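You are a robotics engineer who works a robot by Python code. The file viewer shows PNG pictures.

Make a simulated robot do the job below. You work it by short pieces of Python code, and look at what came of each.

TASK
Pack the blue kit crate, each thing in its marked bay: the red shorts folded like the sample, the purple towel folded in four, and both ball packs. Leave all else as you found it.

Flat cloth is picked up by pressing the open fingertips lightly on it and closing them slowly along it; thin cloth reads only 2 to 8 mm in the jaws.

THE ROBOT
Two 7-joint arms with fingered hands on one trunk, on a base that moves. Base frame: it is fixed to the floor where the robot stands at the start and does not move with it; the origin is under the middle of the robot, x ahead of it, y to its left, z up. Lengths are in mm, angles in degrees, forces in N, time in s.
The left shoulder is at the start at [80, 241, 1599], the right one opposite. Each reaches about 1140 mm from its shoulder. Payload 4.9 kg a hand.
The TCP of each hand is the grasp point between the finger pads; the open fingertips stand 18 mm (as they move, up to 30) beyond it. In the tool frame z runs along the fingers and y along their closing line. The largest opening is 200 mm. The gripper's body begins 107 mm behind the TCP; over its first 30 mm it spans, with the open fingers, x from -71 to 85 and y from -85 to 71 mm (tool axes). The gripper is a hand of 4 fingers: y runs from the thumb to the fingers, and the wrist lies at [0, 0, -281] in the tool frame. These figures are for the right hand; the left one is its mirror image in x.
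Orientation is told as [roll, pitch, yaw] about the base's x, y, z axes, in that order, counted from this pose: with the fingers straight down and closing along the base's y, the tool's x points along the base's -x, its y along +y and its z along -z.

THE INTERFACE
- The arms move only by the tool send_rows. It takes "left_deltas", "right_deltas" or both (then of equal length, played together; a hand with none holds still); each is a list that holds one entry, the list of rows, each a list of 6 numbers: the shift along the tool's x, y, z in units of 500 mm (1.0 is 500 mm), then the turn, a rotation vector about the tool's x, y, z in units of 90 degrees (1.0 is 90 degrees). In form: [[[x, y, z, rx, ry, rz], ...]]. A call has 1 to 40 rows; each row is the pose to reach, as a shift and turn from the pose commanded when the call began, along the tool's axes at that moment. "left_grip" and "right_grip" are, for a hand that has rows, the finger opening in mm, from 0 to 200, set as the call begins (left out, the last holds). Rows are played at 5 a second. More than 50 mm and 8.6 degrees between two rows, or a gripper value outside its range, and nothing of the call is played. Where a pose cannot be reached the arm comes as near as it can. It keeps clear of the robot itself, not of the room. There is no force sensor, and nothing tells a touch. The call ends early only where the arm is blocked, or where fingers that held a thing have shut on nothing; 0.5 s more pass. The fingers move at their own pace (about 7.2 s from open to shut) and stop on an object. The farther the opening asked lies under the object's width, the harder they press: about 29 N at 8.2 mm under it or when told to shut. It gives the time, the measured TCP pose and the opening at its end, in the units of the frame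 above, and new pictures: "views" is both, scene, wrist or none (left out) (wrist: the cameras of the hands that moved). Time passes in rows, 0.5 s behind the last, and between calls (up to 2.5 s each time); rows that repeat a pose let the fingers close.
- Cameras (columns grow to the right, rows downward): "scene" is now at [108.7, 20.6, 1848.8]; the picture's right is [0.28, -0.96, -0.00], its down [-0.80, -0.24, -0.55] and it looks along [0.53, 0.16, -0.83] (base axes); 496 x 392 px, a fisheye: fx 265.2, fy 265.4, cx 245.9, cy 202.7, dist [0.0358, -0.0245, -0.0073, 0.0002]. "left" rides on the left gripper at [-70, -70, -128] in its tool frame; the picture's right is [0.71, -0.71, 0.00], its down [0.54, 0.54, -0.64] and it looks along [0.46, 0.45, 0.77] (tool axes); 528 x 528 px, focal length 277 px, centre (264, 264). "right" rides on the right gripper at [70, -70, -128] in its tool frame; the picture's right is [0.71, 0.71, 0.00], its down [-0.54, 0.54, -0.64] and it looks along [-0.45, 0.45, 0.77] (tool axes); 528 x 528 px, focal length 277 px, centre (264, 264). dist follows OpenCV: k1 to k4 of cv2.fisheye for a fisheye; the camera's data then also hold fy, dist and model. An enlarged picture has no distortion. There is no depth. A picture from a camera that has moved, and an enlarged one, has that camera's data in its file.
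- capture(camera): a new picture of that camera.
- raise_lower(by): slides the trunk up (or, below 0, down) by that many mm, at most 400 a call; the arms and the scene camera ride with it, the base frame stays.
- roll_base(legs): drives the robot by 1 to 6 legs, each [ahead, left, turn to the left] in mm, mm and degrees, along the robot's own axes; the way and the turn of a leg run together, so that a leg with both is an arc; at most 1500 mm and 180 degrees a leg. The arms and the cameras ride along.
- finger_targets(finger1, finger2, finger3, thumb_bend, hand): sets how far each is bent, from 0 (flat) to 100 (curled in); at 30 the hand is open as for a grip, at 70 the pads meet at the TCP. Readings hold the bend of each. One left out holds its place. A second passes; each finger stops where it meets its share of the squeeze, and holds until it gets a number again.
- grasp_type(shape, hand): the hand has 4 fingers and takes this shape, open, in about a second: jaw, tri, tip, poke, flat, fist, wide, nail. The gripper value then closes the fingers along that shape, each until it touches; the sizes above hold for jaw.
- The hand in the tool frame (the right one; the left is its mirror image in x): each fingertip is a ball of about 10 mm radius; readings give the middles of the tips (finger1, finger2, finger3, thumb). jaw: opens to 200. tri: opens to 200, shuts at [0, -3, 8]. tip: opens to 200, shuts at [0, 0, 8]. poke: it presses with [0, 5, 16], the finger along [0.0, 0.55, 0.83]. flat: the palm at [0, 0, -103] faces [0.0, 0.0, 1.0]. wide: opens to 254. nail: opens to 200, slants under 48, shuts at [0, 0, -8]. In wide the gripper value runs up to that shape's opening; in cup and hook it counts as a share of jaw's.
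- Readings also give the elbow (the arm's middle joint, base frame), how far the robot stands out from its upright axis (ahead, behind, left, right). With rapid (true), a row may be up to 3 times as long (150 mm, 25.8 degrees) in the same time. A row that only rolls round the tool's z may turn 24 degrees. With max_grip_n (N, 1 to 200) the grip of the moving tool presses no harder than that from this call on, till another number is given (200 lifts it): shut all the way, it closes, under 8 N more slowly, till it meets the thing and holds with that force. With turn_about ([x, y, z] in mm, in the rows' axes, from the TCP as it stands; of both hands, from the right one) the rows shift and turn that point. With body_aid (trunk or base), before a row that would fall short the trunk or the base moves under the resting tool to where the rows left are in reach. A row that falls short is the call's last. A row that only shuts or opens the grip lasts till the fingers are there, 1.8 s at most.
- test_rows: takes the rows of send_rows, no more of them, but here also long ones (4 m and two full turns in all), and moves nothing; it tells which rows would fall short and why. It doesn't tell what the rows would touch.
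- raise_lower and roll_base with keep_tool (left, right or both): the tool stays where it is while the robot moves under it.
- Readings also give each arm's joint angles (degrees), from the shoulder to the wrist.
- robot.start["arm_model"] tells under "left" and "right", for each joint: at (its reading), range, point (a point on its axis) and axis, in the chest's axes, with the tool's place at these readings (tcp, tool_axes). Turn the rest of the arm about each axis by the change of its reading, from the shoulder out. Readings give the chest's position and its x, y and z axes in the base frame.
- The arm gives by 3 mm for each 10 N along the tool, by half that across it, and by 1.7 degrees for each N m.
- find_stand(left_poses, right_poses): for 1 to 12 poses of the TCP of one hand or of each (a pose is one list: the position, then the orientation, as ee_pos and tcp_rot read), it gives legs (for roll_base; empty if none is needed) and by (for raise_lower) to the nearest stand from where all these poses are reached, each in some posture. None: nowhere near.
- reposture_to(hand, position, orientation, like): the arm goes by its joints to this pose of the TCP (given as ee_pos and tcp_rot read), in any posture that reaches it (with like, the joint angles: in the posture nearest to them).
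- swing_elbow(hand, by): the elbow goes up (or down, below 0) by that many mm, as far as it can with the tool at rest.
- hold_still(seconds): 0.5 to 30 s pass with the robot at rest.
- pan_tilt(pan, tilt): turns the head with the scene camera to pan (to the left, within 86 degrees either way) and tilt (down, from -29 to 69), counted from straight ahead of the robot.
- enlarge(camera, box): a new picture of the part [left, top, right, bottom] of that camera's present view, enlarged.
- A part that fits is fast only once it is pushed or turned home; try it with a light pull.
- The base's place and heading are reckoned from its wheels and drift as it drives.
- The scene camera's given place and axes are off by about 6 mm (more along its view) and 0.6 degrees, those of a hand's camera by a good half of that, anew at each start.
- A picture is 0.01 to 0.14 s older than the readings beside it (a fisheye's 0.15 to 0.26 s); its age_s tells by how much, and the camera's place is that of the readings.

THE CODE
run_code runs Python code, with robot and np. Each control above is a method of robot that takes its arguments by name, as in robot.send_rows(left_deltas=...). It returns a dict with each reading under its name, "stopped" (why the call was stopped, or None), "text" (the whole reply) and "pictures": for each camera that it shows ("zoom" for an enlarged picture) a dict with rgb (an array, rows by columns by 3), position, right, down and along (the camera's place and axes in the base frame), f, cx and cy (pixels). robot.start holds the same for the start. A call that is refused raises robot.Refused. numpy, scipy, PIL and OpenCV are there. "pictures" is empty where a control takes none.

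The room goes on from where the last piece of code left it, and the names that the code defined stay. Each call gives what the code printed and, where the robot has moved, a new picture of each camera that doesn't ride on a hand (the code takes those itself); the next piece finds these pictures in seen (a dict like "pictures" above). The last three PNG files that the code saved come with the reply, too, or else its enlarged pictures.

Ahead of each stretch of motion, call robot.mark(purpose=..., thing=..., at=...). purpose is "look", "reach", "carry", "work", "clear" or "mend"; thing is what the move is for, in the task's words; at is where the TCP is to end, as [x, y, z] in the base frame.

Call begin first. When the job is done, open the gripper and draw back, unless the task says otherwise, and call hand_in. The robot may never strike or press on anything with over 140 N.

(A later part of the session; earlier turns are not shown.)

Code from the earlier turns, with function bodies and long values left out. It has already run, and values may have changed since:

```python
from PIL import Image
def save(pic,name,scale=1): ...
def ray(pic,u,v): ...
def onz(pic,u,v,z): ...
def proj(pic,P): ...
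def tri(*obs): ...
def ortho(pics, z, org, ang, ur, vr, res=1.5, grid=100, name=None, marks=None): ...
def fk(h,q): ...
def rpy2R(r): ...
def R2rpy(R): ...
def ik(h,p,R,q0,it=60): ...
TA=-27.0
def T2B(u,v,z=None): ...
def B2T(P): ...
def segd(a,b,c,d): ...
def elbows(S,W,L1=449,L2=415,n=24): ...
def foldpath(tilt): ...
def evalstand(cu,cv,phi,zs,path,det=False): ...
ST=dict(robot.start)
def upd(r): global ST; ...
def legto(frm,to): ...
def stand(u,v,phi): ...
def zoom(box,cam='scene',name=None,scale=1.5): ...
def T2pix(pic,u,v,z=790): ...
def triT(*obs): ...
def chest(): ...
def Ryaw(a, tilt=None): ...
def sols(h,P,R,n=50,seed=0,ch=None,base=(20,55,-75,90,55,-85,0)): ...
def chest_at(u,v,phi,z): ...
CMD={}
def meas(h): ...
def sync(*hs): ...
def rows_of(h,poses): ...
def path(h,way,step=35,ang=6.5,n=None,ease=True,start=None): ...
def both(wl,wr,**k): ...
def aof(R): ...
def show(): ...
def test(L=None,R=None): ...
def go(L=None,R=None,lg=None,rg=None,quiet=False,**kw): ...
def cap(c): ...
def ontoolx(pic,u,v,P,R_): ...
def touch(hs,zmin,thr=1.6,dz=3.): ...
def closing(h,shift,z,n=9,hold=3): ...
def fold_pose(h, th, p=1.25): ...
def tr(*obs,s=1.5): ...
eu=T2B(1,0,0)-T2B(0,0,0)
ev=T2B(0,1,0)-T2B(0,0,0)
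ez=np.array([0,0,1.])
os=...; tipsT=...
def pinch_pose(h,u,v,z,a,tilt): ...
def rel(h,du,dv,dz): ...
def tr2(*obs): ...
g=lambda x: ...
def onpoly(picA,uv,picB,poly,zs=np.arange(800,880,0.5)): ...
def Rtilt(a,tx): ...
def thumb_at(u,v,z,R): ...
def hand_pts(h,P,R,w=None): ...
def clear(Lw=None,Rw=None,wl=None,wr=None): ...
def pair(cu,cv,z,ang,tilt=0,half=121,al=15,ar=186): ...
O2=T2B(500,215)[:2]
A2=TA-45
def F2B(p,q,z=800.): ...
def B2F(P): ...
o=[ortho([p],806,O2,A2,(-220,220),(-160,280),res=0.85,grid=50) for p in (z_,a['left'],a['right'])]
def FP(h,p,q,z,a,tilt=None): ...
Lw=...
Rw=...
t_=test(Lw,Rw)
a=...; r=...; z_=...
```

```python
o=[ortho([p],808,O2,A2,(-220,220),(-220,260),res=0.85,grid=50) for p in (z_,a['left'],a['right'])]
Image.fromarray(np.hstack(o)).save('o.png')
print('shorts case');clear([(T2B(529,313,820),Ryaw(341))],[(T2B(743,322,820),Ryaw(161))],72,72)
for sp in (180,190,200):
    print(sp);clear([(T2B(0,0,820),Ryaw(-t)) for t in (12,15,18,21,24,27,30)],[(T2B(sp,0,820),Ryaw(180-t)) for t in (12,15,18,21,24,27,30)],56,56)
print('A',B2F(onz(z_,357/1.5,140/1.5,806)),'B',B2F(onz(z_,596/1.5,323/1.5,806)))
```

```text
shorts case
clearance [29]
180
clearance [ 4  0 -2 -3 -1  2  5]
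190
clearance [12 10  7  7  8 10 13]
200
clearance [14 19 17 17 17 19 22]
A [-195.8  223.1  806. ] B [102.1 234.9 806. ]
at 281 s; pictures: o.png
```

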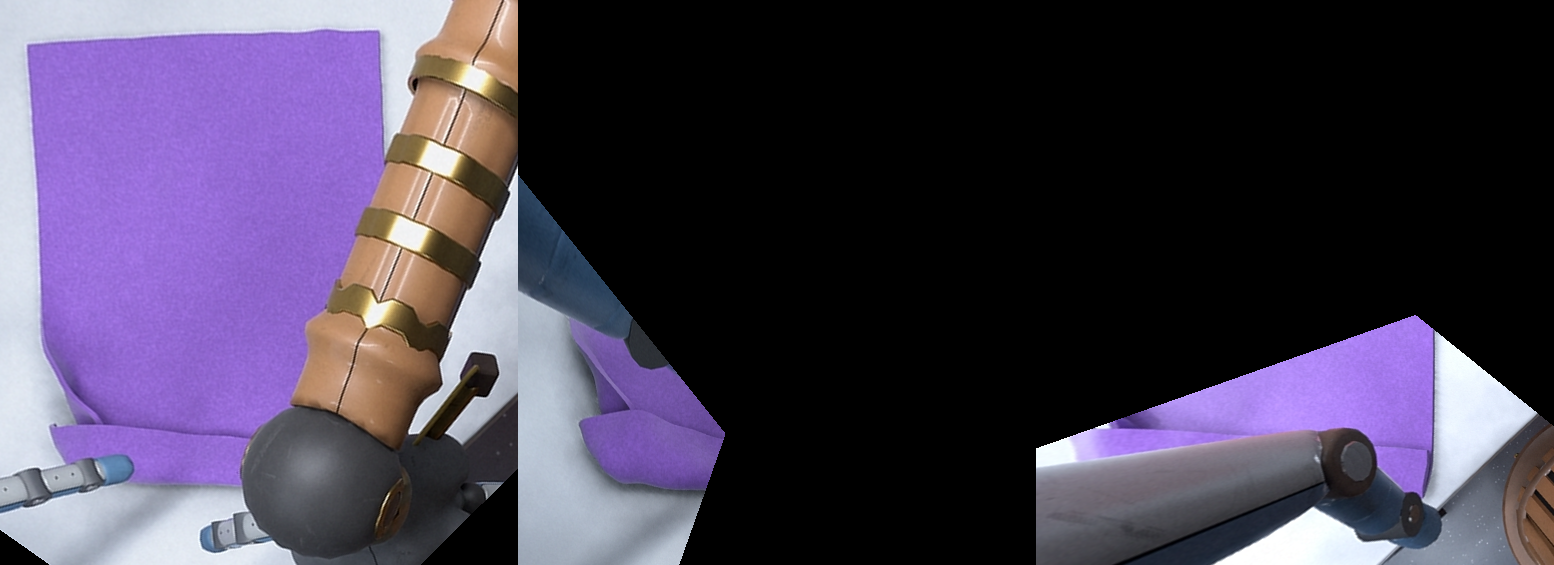

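```python
robot.mark(purpose='reach',thing='purple towel',at=F2B(-32,11,820).tolist())
RL=Ryaw(-32);RR=Ryaw(148)
Lw,Rw=both([(F2B(-185,-70,895),Ryaw(-28)),(F2B(-167,5,852),RL)],[(F2B(125,-60,895),Ryaw(146)),(F2B(102,17,852),RR)],n=11)
c_=clear(Lw,Rw,52,52);t_=test(Lw,Rw)
def twoF(pl,ql,pr,qr,z=806,res=0.4,h=110):
    mk=[B2F(T2B(*m)) for m in tipsT('left')+tipsT('right')];ims=[]
    for p,u,v in ((a['left'],pl,ql),(a['right'],pr,qr)):
        ortho([p],z,O2,A2,(u-h,u+h),(v-h,v+h),res=res,grid=20,name='t.png',marks=mk);ims.append(np.array(Image.open('t.png')))
    os.remove('t.png');Image.fromarray(np.hstack(ims)).save('o.png')
if 'every row is in reach' in t_['text'] and c_>8:
    r=go(Lw,Rw,lg=52,rg=52,views='wrist');a=r['pictures'];Image.fromarray(np.hstack([a['left']['rgb'],g(a['right']['rgb'])])).save('w.png')
    o=[ortho([p],806,O2,A2,(-220,220),(-220,260),res=0.85,grid=50) for p in (a['left'],a['right'])]
    Image.fromarray(np.hstack(o)).save('o2.png');twoF(-150,10,90,10)
```

```text
clearance [58 55 51 46 41 36 31 28 25 23 21]
TEST: every row is in reach
left fingertips at the last pose, as now bent (base frame): [[940.0, 227.0, 865.0], [889.0, 366.0, 845.0], [790.0, 475.0, 867.0], [842.0, 337.0, 845.0]]
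right fingertips at the last pose, as now bent (base frame): [[1034.0, -27.0, 863.0], [935.0, 82.0, 844.0], [884.0, 222.0, 866.0], [983.0, 111.0, 843.0]]
NOTE ["left joints allow a turn about the tool's z of: [210.0, -180.0]", "right joints allow a turn about the tool's z of: [280.0, -140.0]"]
left T [385.3 337.9 853. ] a -31.5 tilt 0.5 err [-0.2  1.3  1. ] w 51.5 q [  41.   57. -111.   87.   56.  -71.   26.] elb [  84.   95. 1293.]
right T [584.1 154.3 851.1] a 148.1 tilt 0.2 err [-0.  -0.6 -0.9] w 52.6 q [  33.   61. -127.  107.   48.  -68.  -56.] elb [ 960.  129. 1310.]
t 283.8 chest z 1547.8
at 284 s; pictures: scene, w.png, o2.png, o.png
```

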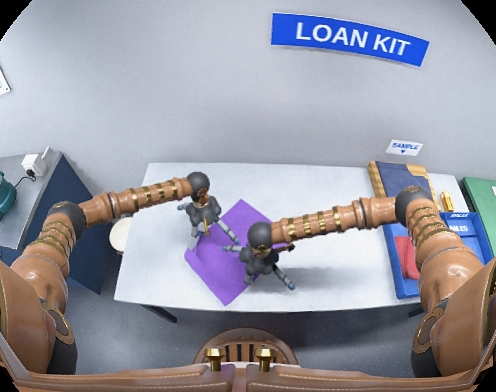

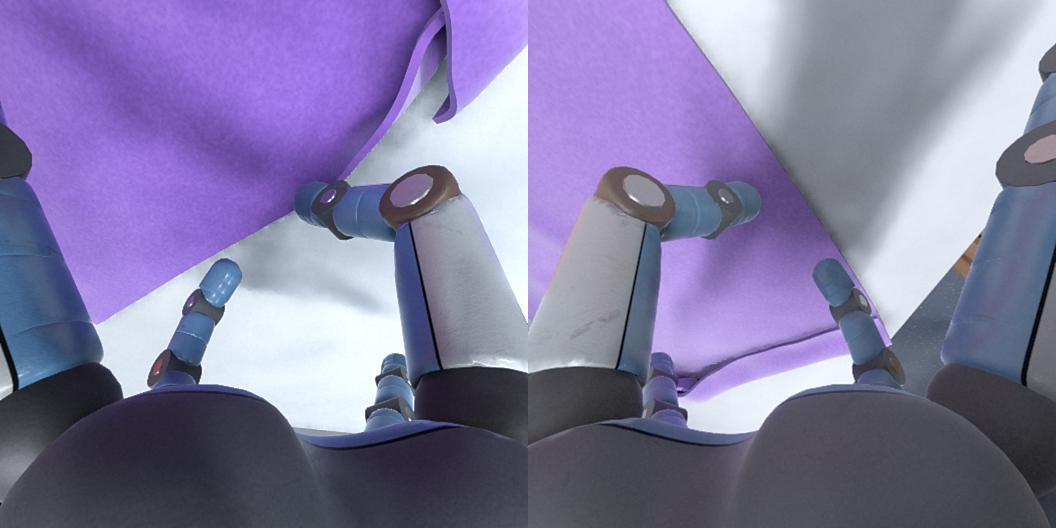

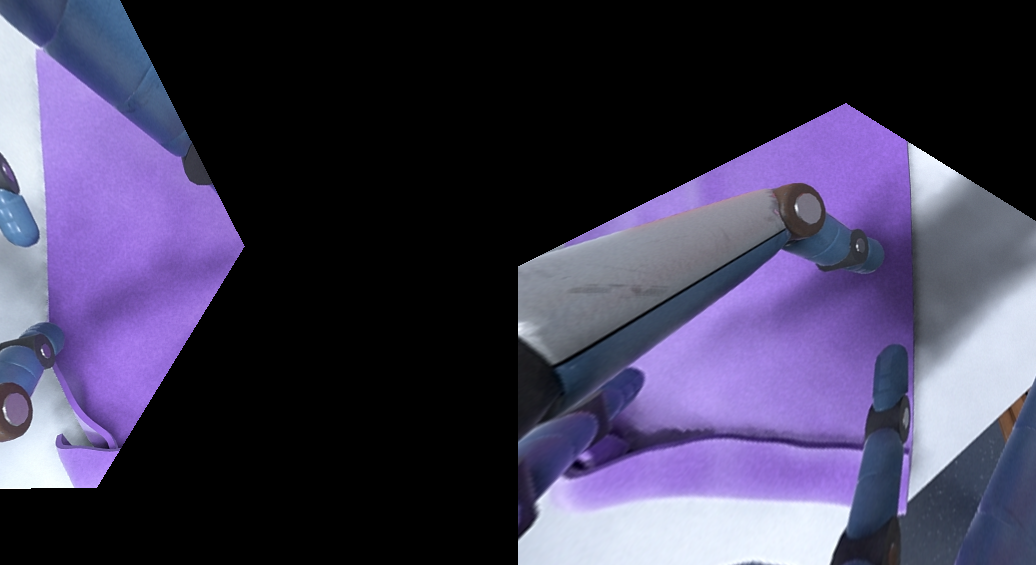

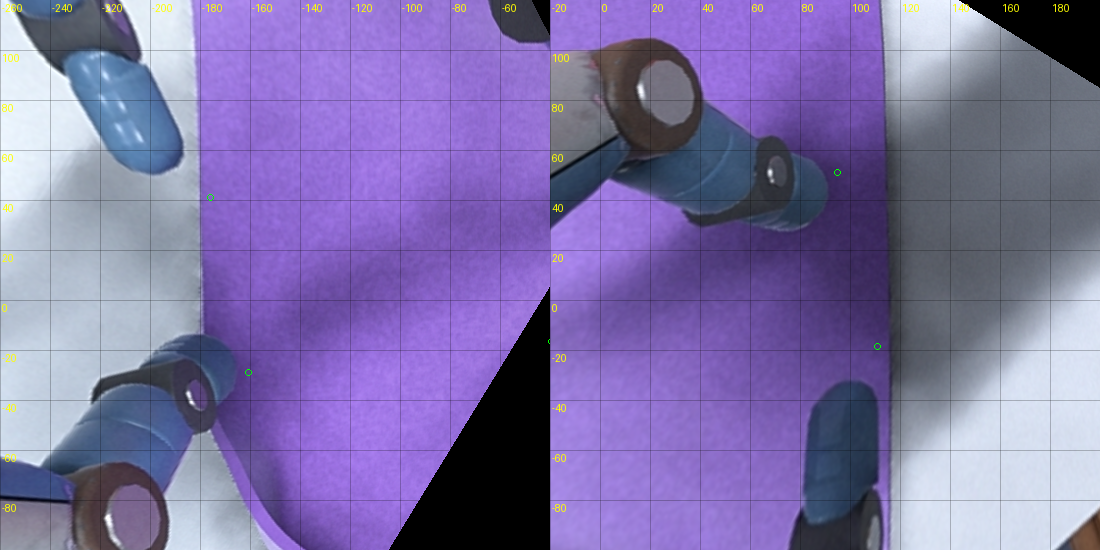

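```python
Lw,Rw=both([(F2B(-160,2,840),RL),(F2B(-160,2,818.5),RL)],[(F2B(95,15,840),RR),(F2B(95,15,819.5),RR)],n=6)
c_=clear(Lw,Rw,52,52)
r=go(Lw,Rw)
robot.mark(purpose='work',thing='purple towel',at=F2B(-32,150,1060).tolist())
r=go([CMD['left']]*11,[CMD['right']]*11,lg=0,rg=0,views='wrist');p1=r['pictures'];print(ST['left_fingertips'],ST['right_fingertips'])
Lw,Rw=both([(F2B(-160,2,900),RL),(F2B(-161,30,1000),RL),(F2B(-162,120,1060),RL)],[(F2B(95,14,900),RR),(F2B(96,38,1000),RR),(F2B(97,122,1060),RR)],n=16)
t_=test(Lw,Rw)
r=go(Lw,Rw,views='wrist');a=r['pictures']
Image.fromarray(np.vstack([np.hstack([g(x['left']['rgb']),g(x['right']['rgb'])]) for x in (p1,a)])).save('w.png')
z_=zoom([180,140,330,290],name='z2.png')
```

```text
clearance [19 17 17 17 17 17]
NOTE ["left joints allow a turn about the tool's z of: [210.0, -180.0]", "right joints allow a turn about the tool's z of: [280.0, -140.0]"]
left T [387.8 330.8 821.7] a -31.6 tilt 0.6 err [-0.5  1.3  3.2] w 52.2 q [  41.   55. -111.   83.   54.  -69.   25.] elb [  96.   88. 1277.]
right T [576.8 156.6 821.1] a 148.1 tilt 0.2 err [-1.  -1.8  1.6] w 53.3 q [  32.   59. -127.  102.   47.  -66.  -58.] elb [ 945.  125. 1294.]
t 285.5 chest z 1548.1
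NOTE ["left joints allow a turn about the tool's z of: [210.0, -180.0]", "right joints allow a turn about the tool's z of: [280.0, -140.0]"]
left T [388.  331.  822.1] a -31.6 tilt 0.5 err [-0.3  1.5  3.6] w 1.4 q [  41.   55. -111.   83.   54.  -69.   25.] elb [  95.   88. 1277.]
right T [576.8 157.3 821.1] a 148.1 tilt 0.3 err [-0.9 -1.1  1.6] w 4.0 q [  32.   59. -127.  102.   48.  -66.  -58.] elb [ 946.  125. 1294.]
t 289.8 chest z 1547.9
[[-116.7, -0.2, 5.3], [-0.4, 11.7, 7.9], [115.6, -0.3, 6.3], [-0.5, -9.3, 8.0]] [[129.8, 0.0, 0.8], [0.5, 10.6, 7.1], [-115.6, 0.5, 6.2], [0.6, -10.2, 8.5]]
TEST: every row is in reach
left fingertips at the last pose, as now bent (base frame): [[1036.0, 282.0, 1054.0], [986.0, 387.0, 1053.0], [916.0, 480.0, 1056.0], [967.0, 376.0, 1053.0]]
right fingertips at the last pose, as now bent (base frame): [[1125.0, 24.0, 1058.0], [1049.0, 128.0, 1052.0], [999.0, 233.0, 1053.0], [1067.0, 139.0, 1051.0]]
NOTE ["left joints allow a turn about the tool's z of: [200.0, -170.0]", "right joints allow a turn about the tool's z of: [260.0, -110.0]"]
left T [ 469.9  414.8 1061.1] a -31.6 tilt 0.6 err [-0.4  0.4  1.1] w 1.4 q [ 30.  70. -95.  90.  69. -86.  30.] elb [ 127.  178. 1391.]
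right T [ 655.5  231.6 1058.7] a 148.1 tilt 0.3 err [ 0.6 -1.  -1.3] w 3.6 q [  43.   79. -112.  122.   68.  -78.  -65.] elb [1049.  138. 1443.]
t 294.0 chest z 1546.8
at 295 s; pictures: scene, w.png, z2.png
```

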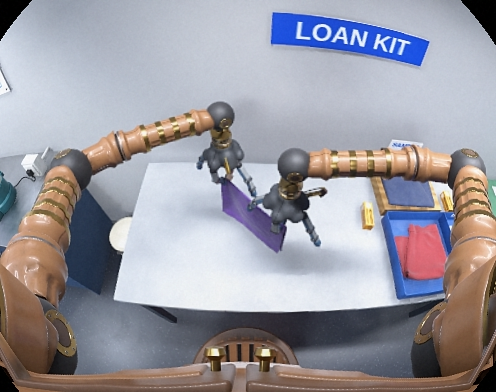

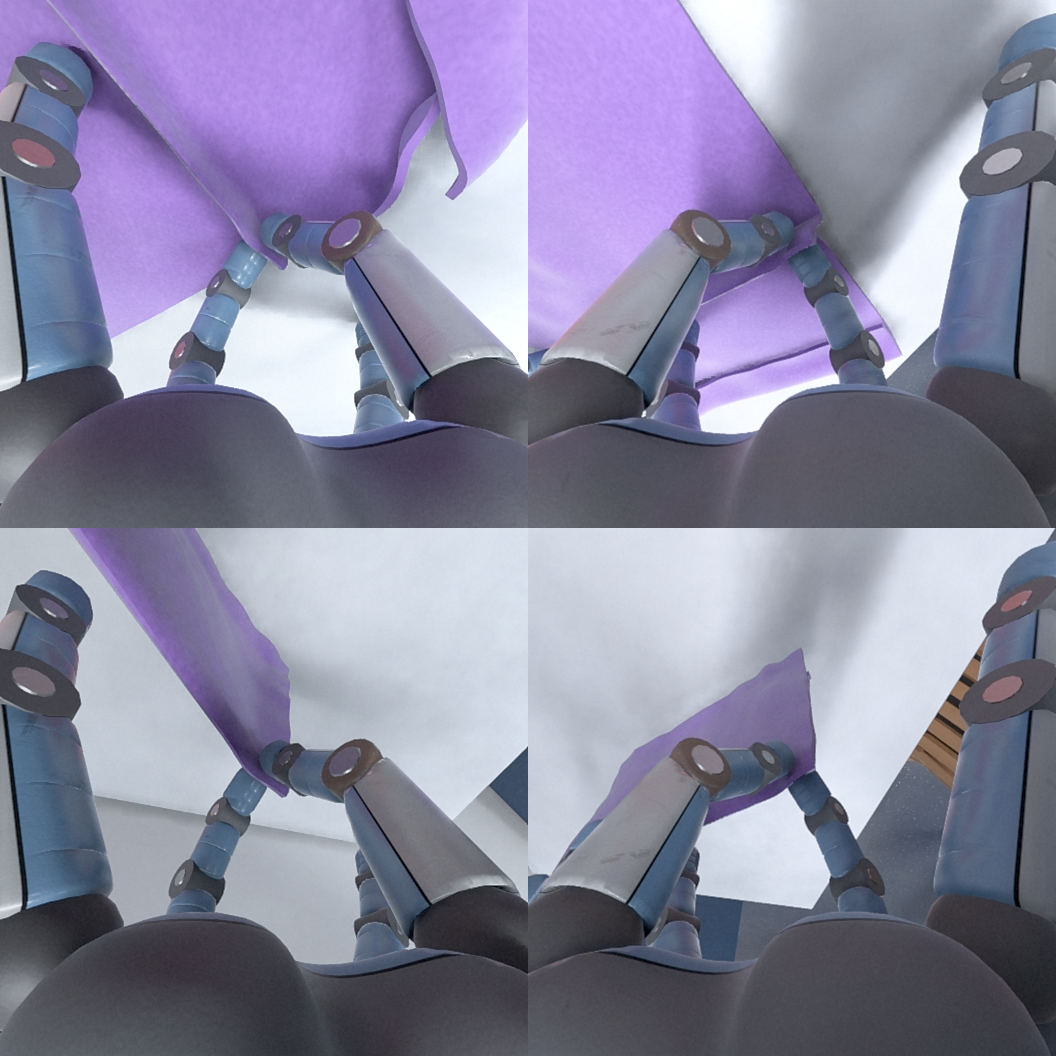

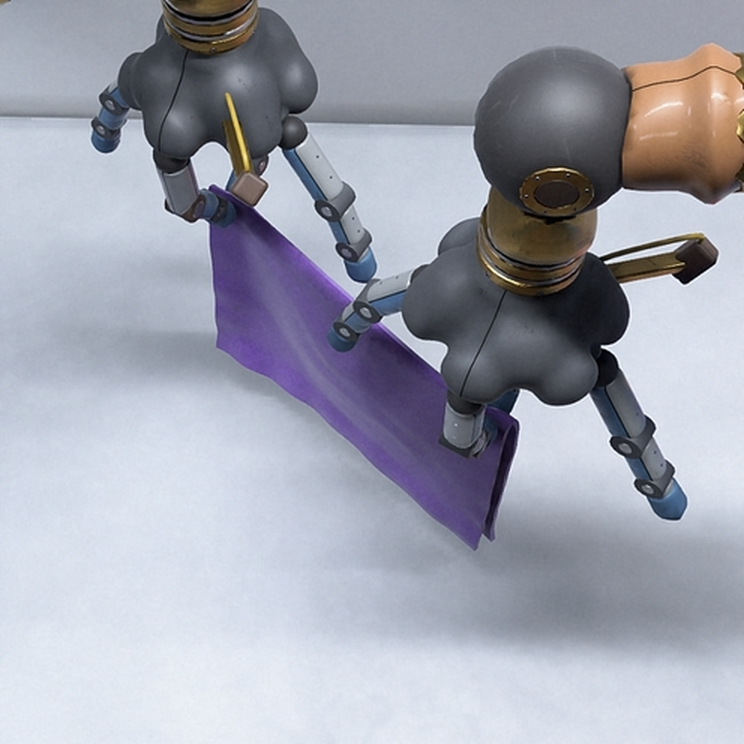

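```python
ep=F2B(1,0,0)-F2B(0,0,0);eq=F2B(0,1,0)-F2B(0,0,0)
pl=[(172,1022,0),(167,1002,0),(137,988,2),(100,957,5),(10,875,12),(-38,836,16)]
Lw,Rw=both([FP('left',-162,q,z,-32,t*ep) for q,z,t in pl],[FP('right',97,q,z,148,t*ep) for q,z,t in pl],n=22)
c_=clear(Lw,Rw,0,0);t_=test(Lw,Rw)
if 'every row is in reach' in t_['text']:
    r=go(Lw,Rw,views='wrist');p1=r['pictures']
    def relF(h,dp,dq,dz):return CMD[h][0]+dp*ep+dq*eq+dz*ez,CMD[h][1]
    Lw,Rw=both([relF('left',0,-25,0),relF('left',-10,-45,15),(F2B(-215,-90,920),Ryaw(-25))],[relF('right',0,-25,0),relF('right',10,-45,15),(F2B(190,0,930),Ryaw(160))],n=13)
    Lw=[CMD['left']]*3+Lw;Rw=[CMD['right']]*3+Rw;clear(Lw,Rw,40,40)
    r=go(Lw,Rw,lg=40,rg=40,views='wrist');a=r['pictures']
    Image.fromarray(np.vstack([np.hstack([x['left']['rgb'],x['right']['rgb']]) for x in (p1,a)])).save('w.png')
    z_=zoom([180,180,310,310],name='z2.png')
```

```text
clearance [29 29 29 29 29 29 29 29 29 29 29 29 29 29 29 29 29 29 29 29 29 29]
TEST: every row is in reach
left fingertips at the last pose, as now bent (base frame): [[885.0, 233.0, 837.0], [837.0, 339.0, 832.0], [767.0, 432.0, 824.0], [819.0, 329.0, 826.0]]
right fingertips at the last pose, as now bent (base frame): [[971.0, -26.0, 843.0], [898.0, 80.0, 826.0], [848.0, 185.0, 823.0], [916.0, 90.0, 831.0]]
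NOTE ["left joints allow a turn about the tool's z of: [240.0, -230.0]", "right joints allow a turn about the tool's z of: [260.0, -160.0]"]
left T [356.4 302.8 836.3] a -31.2 tilt 15.8 err [-1.6  1.1  0.6] w 1.1 q [  61.   54. -120.   98.   44.  -56.   24.] elb [  12.   -4. 1268.]
right T [541.3 117.9 835.4] a 148.6 tilt 15.7 err [-0.5 -1.8 -0.7] w 4.0 q [  19.   54. -126.  105.   36.  -85.  -41.] elb [ 864.  135. 1268.]
t 303.4 chest z 1547.6
clearance [ 29  29  29  31  33  37  37  37  44  51  58  67  76  86  97 110]
NOTE ["left joints allow a turn about the tool's z of: [210.0, -180.0]", "right joints allow a turn about the tool's z of: [280.0, -140.0]"]
left T [284.2 303.9 921. ] a -24.8 tilt 0.3 err [-0.1  0.6  1. ] w 40.7 q [  57.   64. -114.  101.   58.  -74.   30.] elb [ -11.   40. 1336.]
right T [634.8  79.6 929.9] a 160.0 tilt 0.5 err [ 0.4 -1.1 -0.1] w 40.0 q [  39.   70. -133.  127.   46.  -71.  -57.] elb [1018.  130. 1369.]
t 308.1 chest z 1547.5
at 308 s; pictures: scene, w.png, z2.png
```

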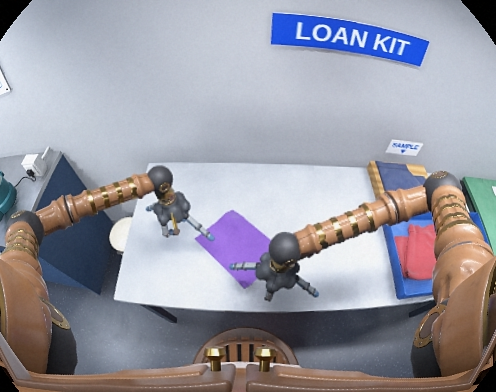

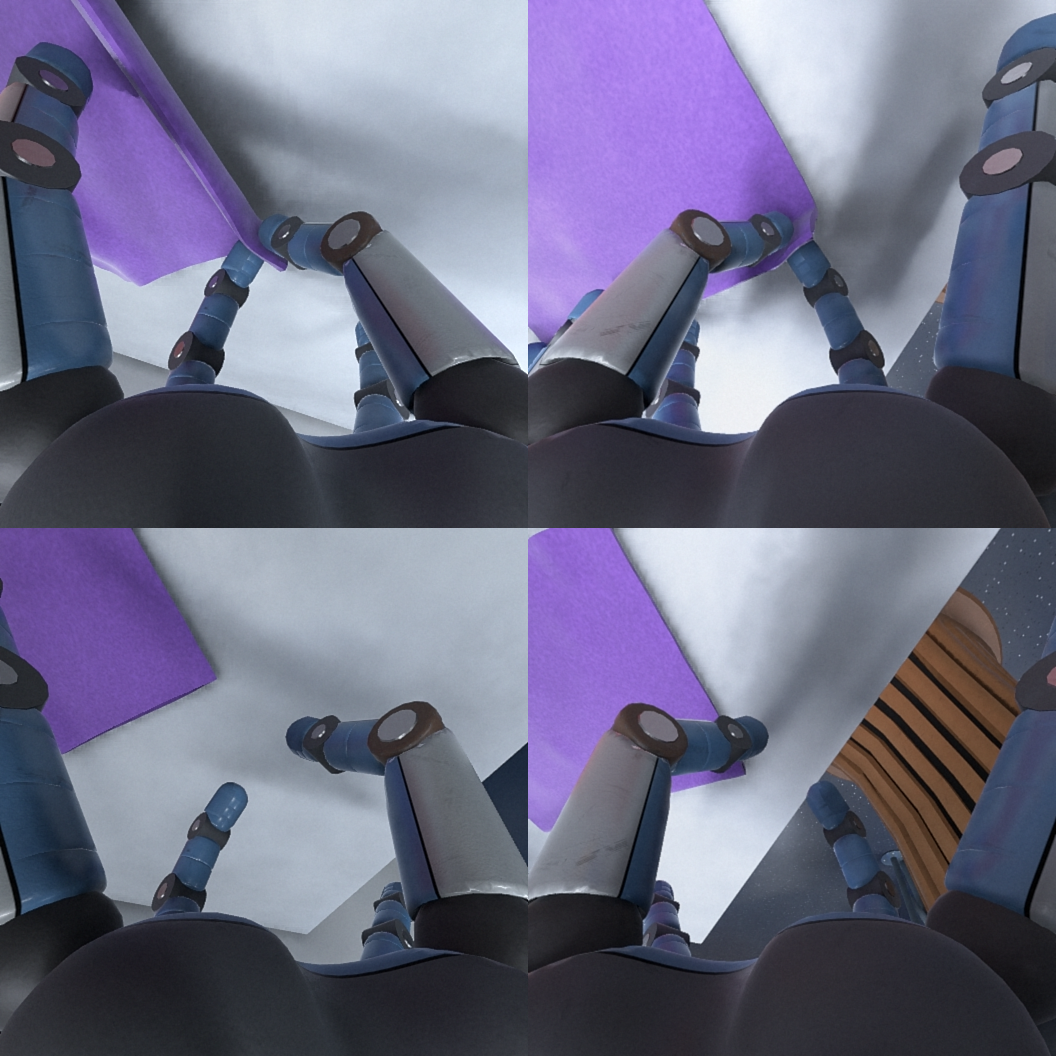

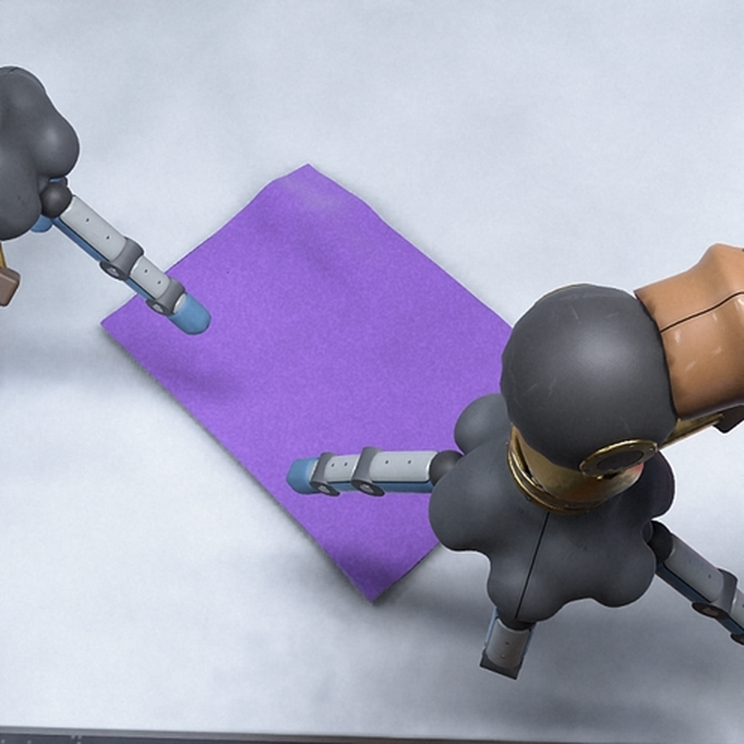

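```python
o=[ortho([p],811,O2,A2,(-220,160),(-110,200),res=0.7,grid=50) for p in (z_,a['left'],a['right'])]
Image.fromarray(np.hstack(o)).save('o.png')
z1_=zoom([208,195,258,245],name='z1.png')
zr=zoom([0,230,110,340],'right',name='z2.png')
```

```text
at 308 s; pictures: o.png, z1.png, z2.png
```

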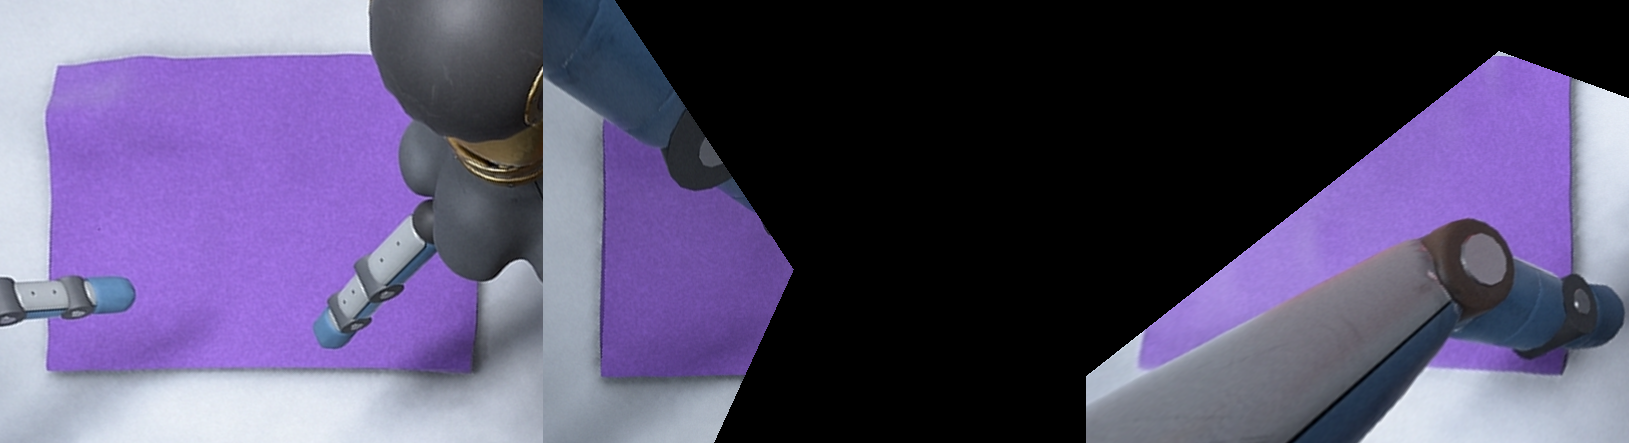

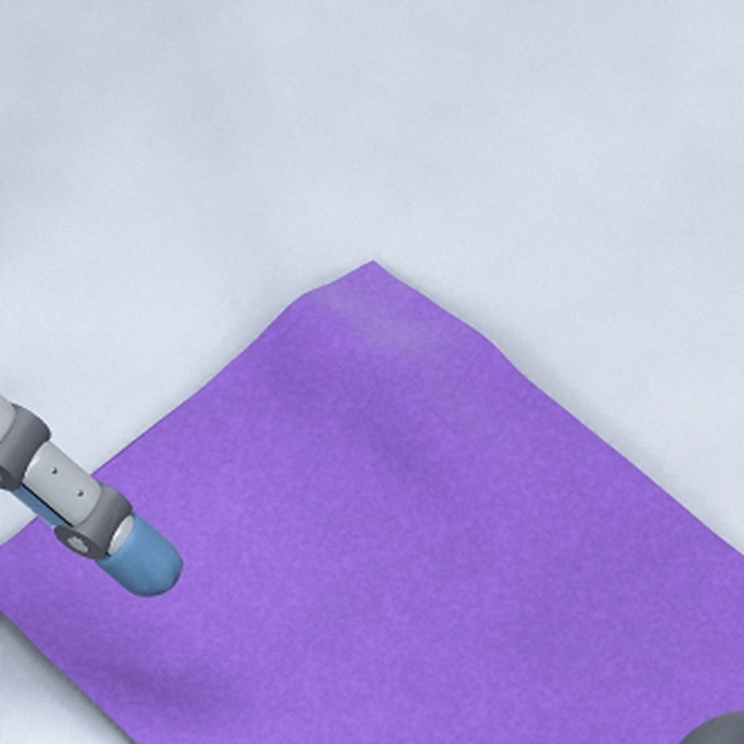

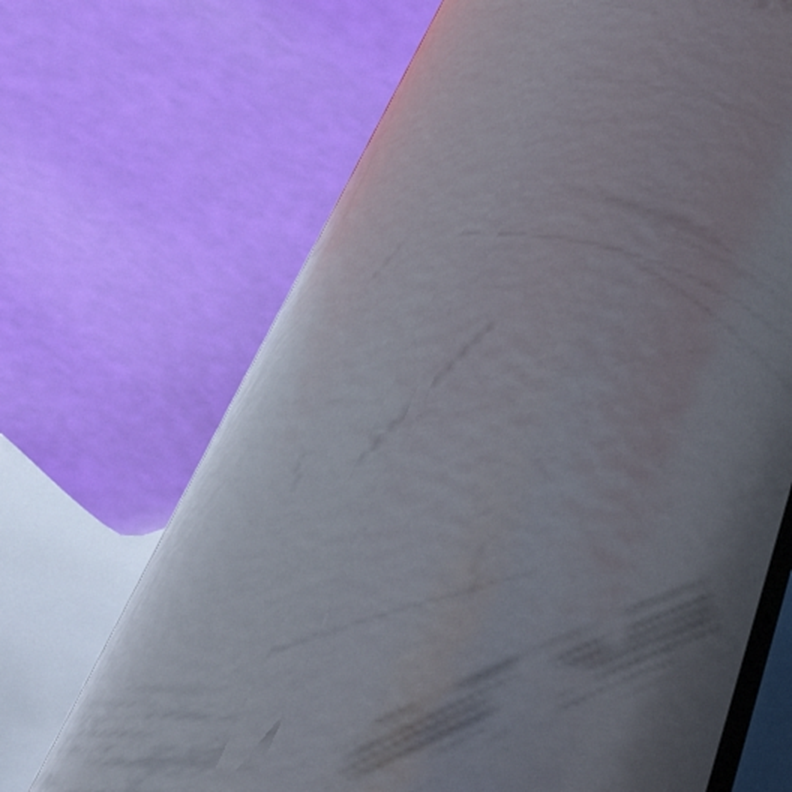

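```python
robot.mark(purpose='reach',thing='purple towel',at=F2B(-31,48,820).tolist())
RL=Ryaw(32);RR=Ryaw(212)
Lw,Rw=both([(F2B(-110,-110,915),Ryaw(8)),(F2B(-35,-85,885),Ryaw(28)),(F2B(-31,-45,855),RL)],[(F2B(90,170,920),Ryaw(188)),(F2B(-20,195,885),Ryaw(207)),(F2B(-31,142,855),RR)],n=17)
c_=clear(Lw,Rw,56,56);t_=test(Lw,Rw)
```

```text
clearance [101  92  84  75  66  57  47  36  23  15  27  44  49  40  33  24   9]
TEST: every row is in reach
left fingertips at the last pose, as now bent (base frame): [[1005.0, 219.0, 868.0], [857.0, 236.0, 847.0], [715.0, 193.0, 868.0], [863.0, 176.0, 847.0]]
right fingertips at the last pose, as now bent (base frame): [[1182.0, 275.0, 866.0], [1039.0, 232.0, 846.0], [891.0, 249.0, 868.0], [1034.0, 292.0, 846.0]]
at 308 s; pictures: scene
```

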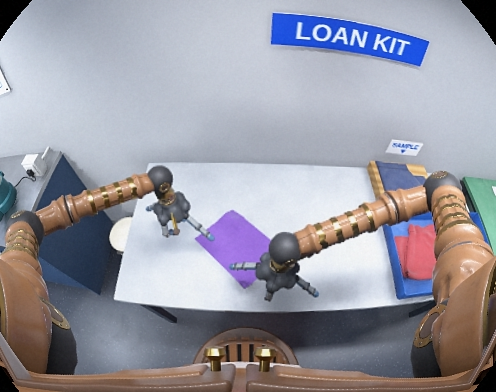

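```python
Lw,Rw=both([(F2B(-110,-120,915),Ryaw(8)),(F2B(-35,-100,885),Ryaw(29)),(F2B(-31,-45,855),RL)],[(F2B(90,180,920),Ryaw(188)),(F2B(-22,210,885),Ryaw(208)),(F2B(-31,142,855),RR)],n=18)
c_=clear(Lw,Rw,56,56);t_=test(Lw,Rw)
if 'every row is in reach' in t_['text'] and c_>6:
    r=go(Lw,Rw,lg=56,rg=56,views='wrist');a=r['pictures'];Image.fromarray(np.hstack([a['left']['rgb'],g(a['right']['rgb'])])).save('w.png')
    twoF(-31,-20,-60,120,z=811,res=0.5,h=150)
```

```text
clearance [101  92  84  77  70  64  58  52  44  36  40  52  58  49  42  36  27   9]
TEST: every row is in reach
left fingertips at the last pose, as now bent (base frame): [[1005.0, 219.0, 868.0], [857.0, 236.0, 847.0], [715.0, 193.0, 868.0], [863.0, 176.0, 847.0]]
right fingertips at the last pose, as now bent (base frame): [[1182.0, 275.0, 866.0], [1039.0, 232.0, 846.0], [891.0, 249.0, 868.0], [1034.0, 292.0, 846.0]]
NOTE ["left joints allow a turn about the tool's z of: [310.0, -110.0]", "right joints allow a turn about the tool's z of: [350.0, -30.0]"]
left T [446.3 206.7 854.7] a 32.1 tilt 0.5 err [ 0.1  1.6 -0.3] w 55.4 q [  55.   38. -111.  103.   35.  -88.   92.] elb [ 106.  -25. 1185.]
right T [578.1 336.3 853.1] a -148.1 tilt 0.3 err [-0.4 -1.  -1.9] w 55.4 q [  16.   75. -129.   81.   78.  -50. -137.] elb [ 869.  211. 1407.]
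t 312.0 chest z 1547.5
at 312 s; pictures: scene, w.png, o.png
```

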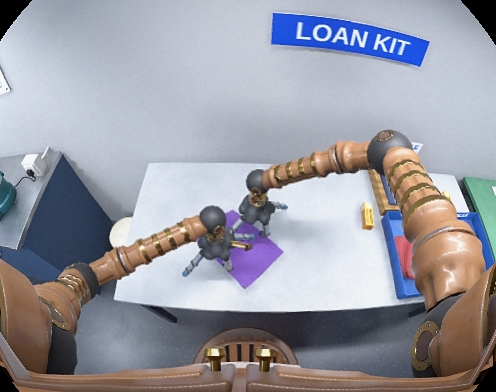

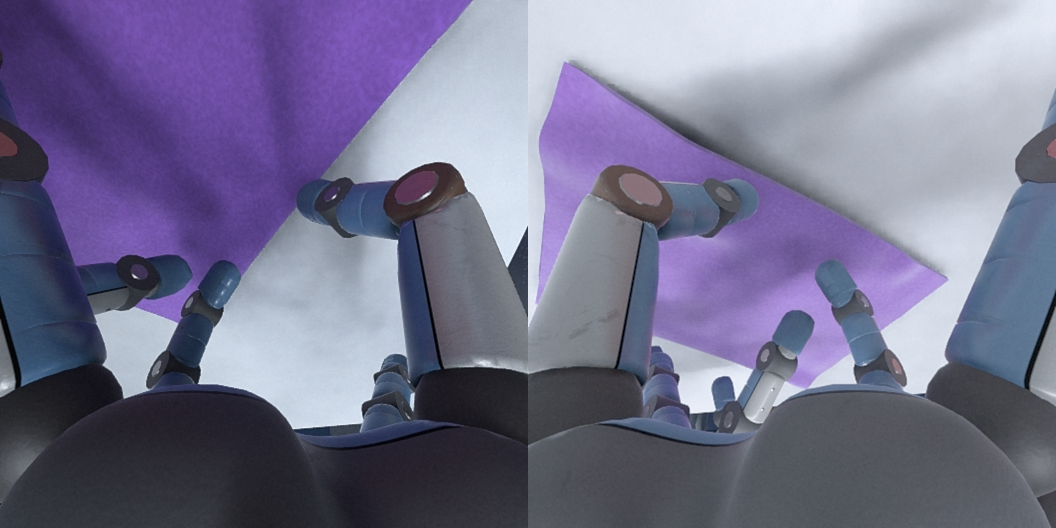

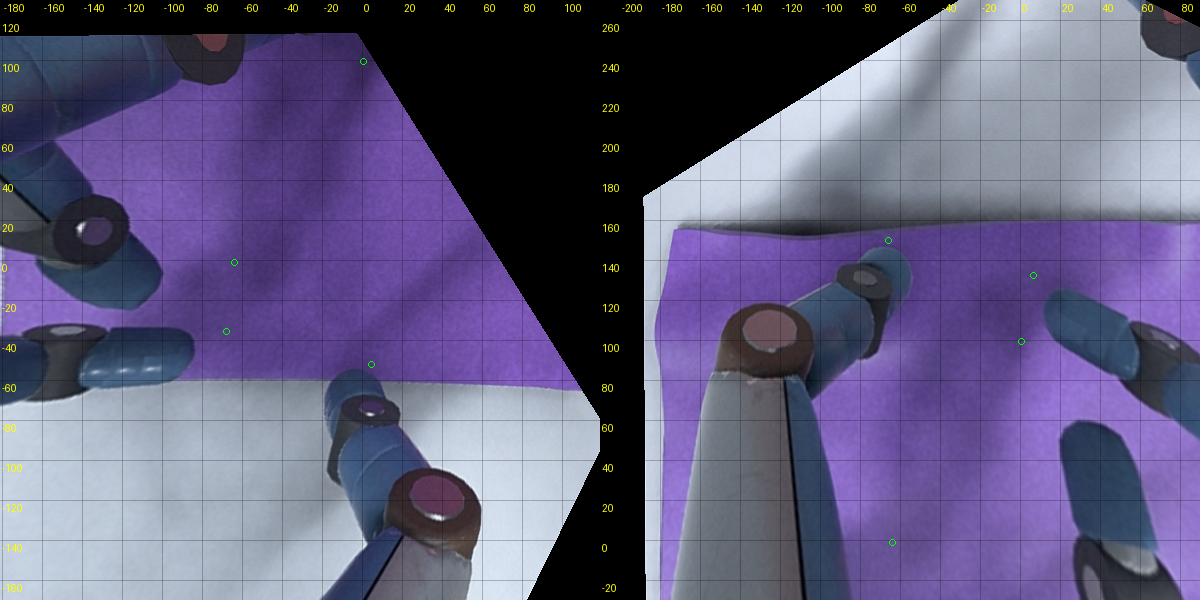

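```python
za_=zoom([10,40,200,230],'right');zb_=zoom([240,140,440,340],'right')
def enh(x):
    x=x.astype(float);lo,hi=np.percentile(x,1),np.percentile(x,99);return (255*np.clip((x-lo)/(hi-lo),0,1)**0.9).astype(np.uint8)
Image.fromarray(np.hstack([enh(za_['rgb']),enh(zb_['rgb'])])).resize((1584,792),Image.LANCZOS).save('w.png')
z1_=zoom([225,215,300,290],name='z1.png')
```

```text
at 312 s; pictures: w.png, z1.png
```

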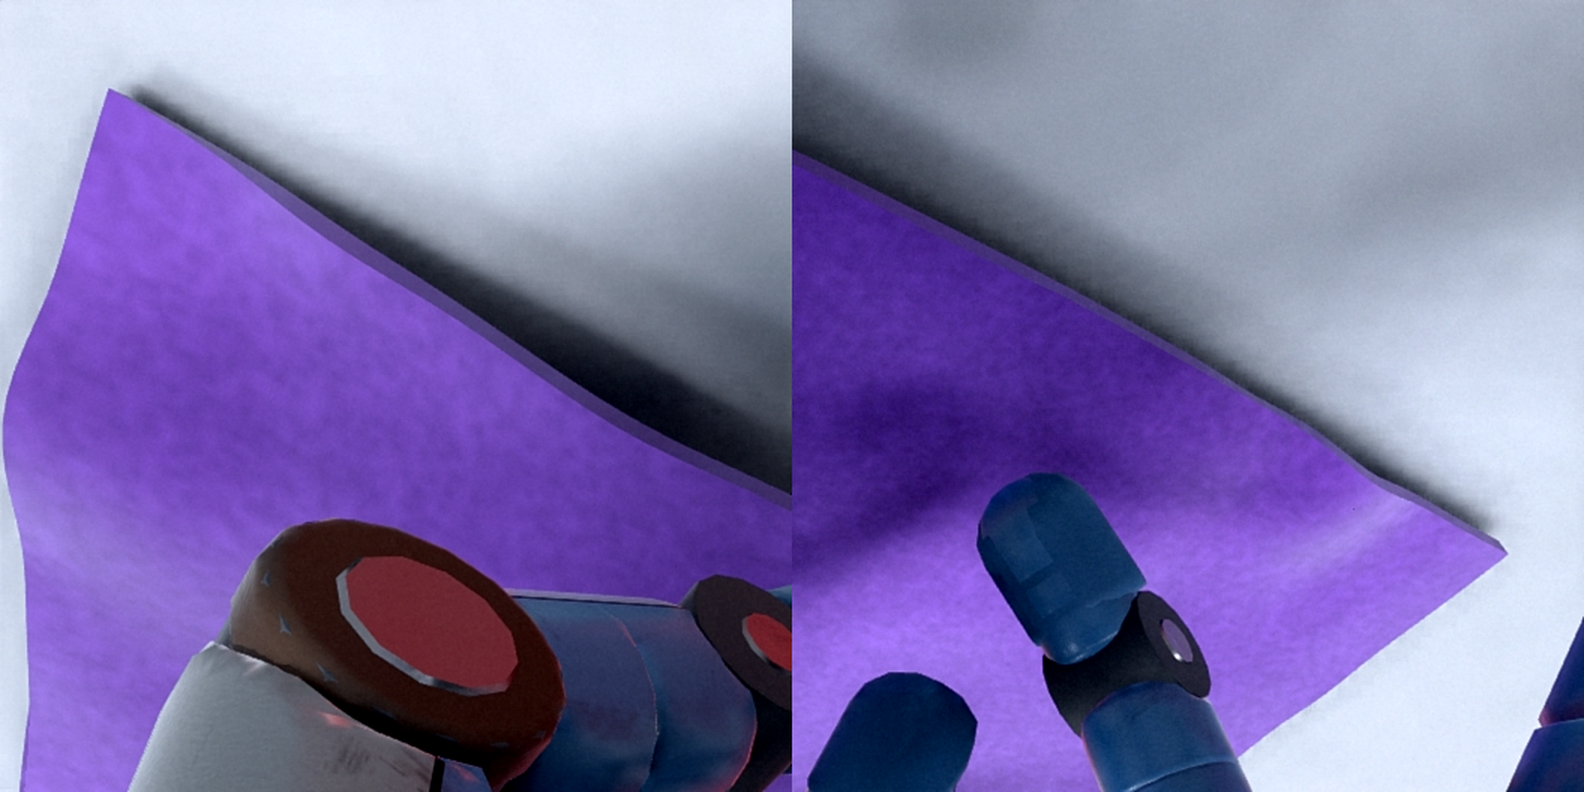

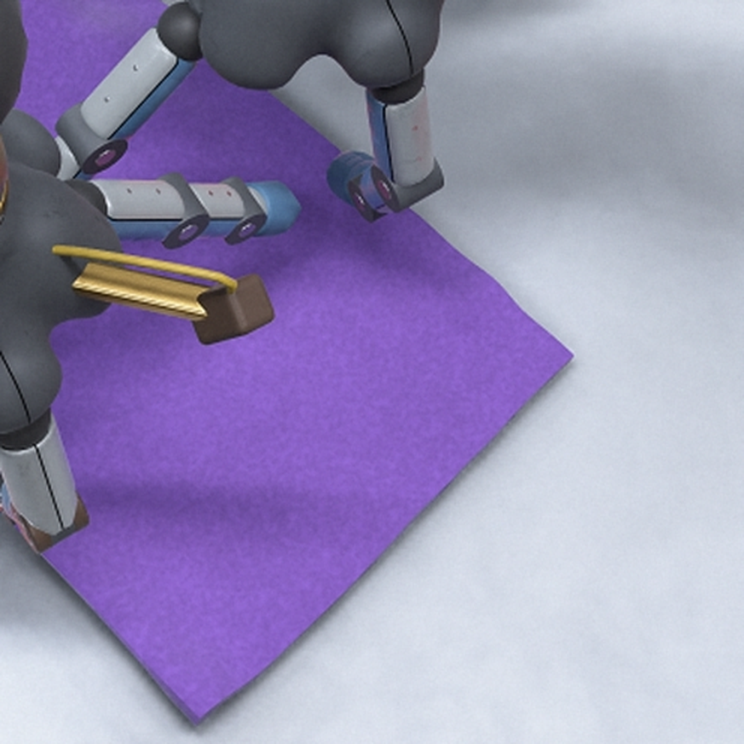

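```python
sync()
RL=Ryaw(33);RR=Ryaw(213)
Lw,Rw=both([(F2B(-31,-49,838),RL),(F2B(-31,-49,818.5),RL)],[(F2B(-31,135,838),RR),(F2B(-31,135,818.5),RR)],n=6)
c_=clear(Lw,Rw,56,56)
r=go(Lw,Rw)
robot.mark(purpose='work',thing='purple towel',at=F2B(-31,43,1000).tolist())
r=go([CMD['left']]*12,[CMD['right']]*12,lg=0,rg=0,views='wrist');p1=r['pictures'];print(ST['left_fingertips'],ST['right_fingertips'])
Lw,Rw=both([(F2B(-31,-49,900),RL)],[(F2B(-31,135,900),RR)],n=7)
r=go(Lw,Rw,views='wrist');a=r['pictures']
Image.fromarray(np.vstack([np.hstack([g(x['left']['rgb']),g(x['right']['rgb'])]) for x in (p1,a)])).save('w.png')
z_=zoom([180,170,310,300],name='z2.png')
```

```text
clearance [7 7 8 8 8 8]
NOTE ["left joints allow a turn about the tool's z of: [310.0, -110.0]", "right joints allow a turn about the tool's z of: [350.0, -30.0]"]
left T [443.4 202.3 822.7] a 33.1 tilt 0.6 err [-0.1  0.1  4.2] w 56.5 q [  57.   37. -114.  100.   33.  -84.   92.] elb [ 106.  -35. 1180.]
right T [572.9 332.7 823.1] a -146.8 tilt 0.4 err [-0.6  0.3  4.6] w 57.2 q [  15.   71. -128.   77.   75.  -50. -139.] elb [ 860.  202. 1379.]
t 313.7 chest z 1547.1
NOTE ["left joints allow a turn about the tool's z of: [310.0, -110.0]", "right joints allow a turn about the tool's z of: [350.0, -30.0]"]
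left T [444.  202.3 821.6] a 33.1 tilt 0.6 err [0.6 0.1 3.1] w 12.6 q [  57.   37. -114.  100.   33.  -84.   92.] elb [ 106.  -35. 1179.]
right T [572.4 332.3 821.9] a -146.8 tilt 0.4 err [-1.1 -0.1  3.4] w 15.1 q [  16.   71. -128.   78.   75.  -50. -139.] elb [ 860.  202. 1378.]
t 318.2 chest z 1546.8
[[-123.5, -0.1, 4.2], [-0.3, 13.6, 6.1], [122.2, -0.5, 4.1], [-0.3, -9.9, 5.3]] [[115.7, 0.3, 5.6], [1.4, 14.9, 4.5], [-117.1, 0.1, 5.8], [-0.3, -9.0, 5.9]]
NOTE ["left joints allow a turn about the tool's z of: [310.0, -110.0]", "right joints allow a turn about the tool's z of: [350.0, -30.0]"]
left T [442.6 202.4 900.2] a 33.1 tilt 0.5 err [-0.8  0.1  0.2] w 12.2 q [  57.   40. -110.  110.   36.  -93.   94.] elb [  91.  -26. 1193.]
right T [573.8 331.5 901. ] a -146.9 tilt 0.3 err [ 0.3 -0.8  1. ] w 14.4 q [  19.   79. -126.   88.   76.  -54. -135.] elb [ 887.  214. 1434.]
t 320.2 chest z 1546.7
at 321 s; pictures: scene, w.png, z2.png
```

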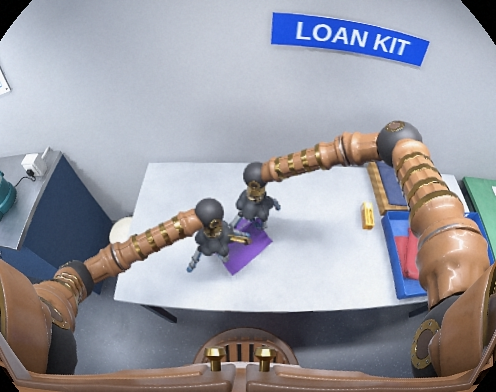

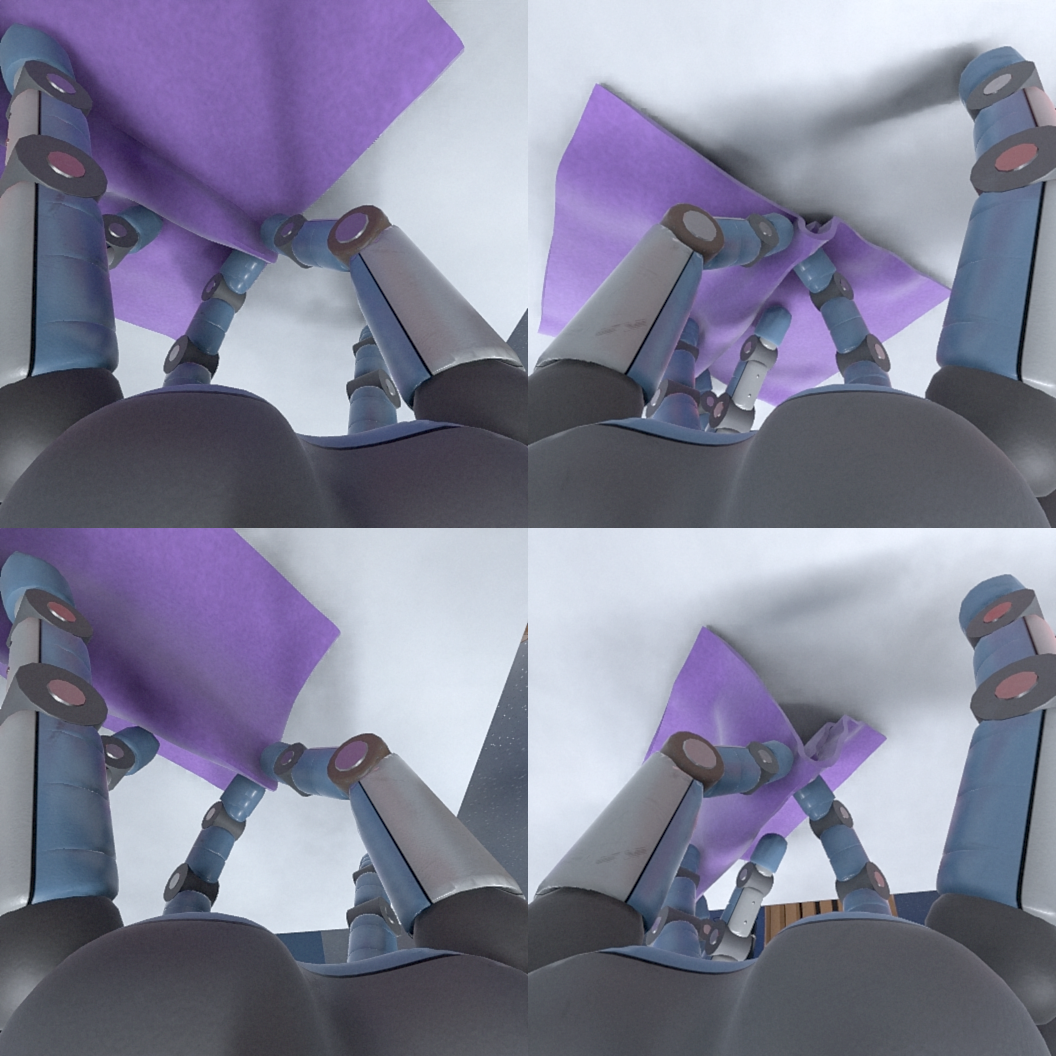

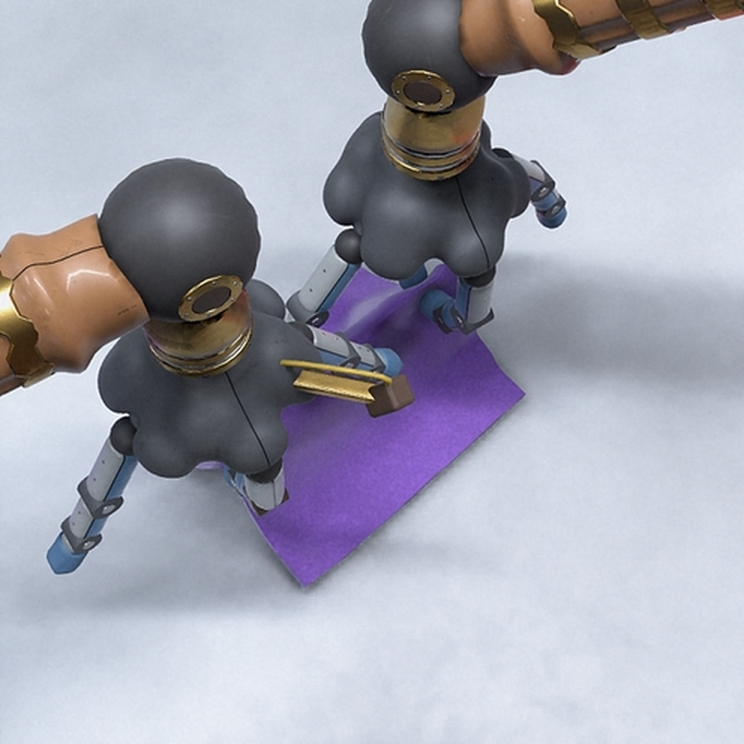

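```python
def pair(cu,cv,z,ang,tilt=0,half=92,th=-12):
    d=np.array([np.cos(np.radians(ang)),np.sin(np.radians(ang))]);ax=d[0]*eu+d[1]*ev;out=[]
    for h,s,a0 in (('left',-1,th),('right',1,180+th)):
        R=Ryaw(a0+ang,tilt*ax);t=ST[h+'_fingertips'];y=(t[1][1]+t[3][1])/2
        out.append((T2B(cu+s*half*d[0],cv+s*half*d[1],z)-y*R[:,1],R))
    return out
robot.mark(purpose='carry',thing='purple towel',at=T2B(1670,90,860).tolist())
W=[pair(508,267,980,43),pair(525,260,1030,25),pair(540,250,1060,0)]
Lw,Rw=both([w[0] for w in W],[w[1] for w in W],n=14);clear(Lw,Rw,0,0);t_=test(Lw,Rw)
r=go(Lw,Rw,views='wrist');a=r['pictures']
za_=zoom([150,80,370,300],'right');zb_=zoom([130,60,350,280],'left')
Image.fromarray(np.hstack([g(zb_['rgb']),g(za_['rgb'])])).resize((1584,792),Image.LANCZOS).save('w.png')
z_=zoom([195,170,300,275],name='z2.png')
```

```text
clearance [8 8 8 8 8 8 9 7 5 5 5 5 6 8]
TEST: every row is in reach
left fingertips at the last pose, as now bent (base frame): [[974.0, 164.0, 1057.0], [887.0, 252.0, 1055.0], [782.0, 319.0, 1056.0], [872.0, 234.0, 1054.0]]
right fingertips at the last pose, as now bent (base frame): [[1138.0, 89.0, 1054.0], [1040.0, 151.0, 1056.0], [958.0, 235.0, 1055.0], [1054.0, 170.0, 1055.0]]
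NOTE ["left joints allow a turn about the tool's z of: [250.0, -120.0]", "right joints allow a turn about the tool's z of: [280.0, -90.0]"]
left T [ 447.3  246.2 1061.6] a -11.7 tilt 0.5 err [-0.3 -2.   1.6] w 12.6 q [ 45.  59. -99. 119.  58. -97.  62.] elb [  59.   91. 1312.]
right T [ 632.8  252.1 1061. ] a 168.0 tilt 0.5 err [ 0.2 -0.7  1. ] w 14.4 q [  34.   91. -119.  118.   76.  -64.  -81.] elb [ 999.  186. 1534.]
t 324.0 chest z 1548.1
at 325 s; pictures: scene, w.png, z2.png
```

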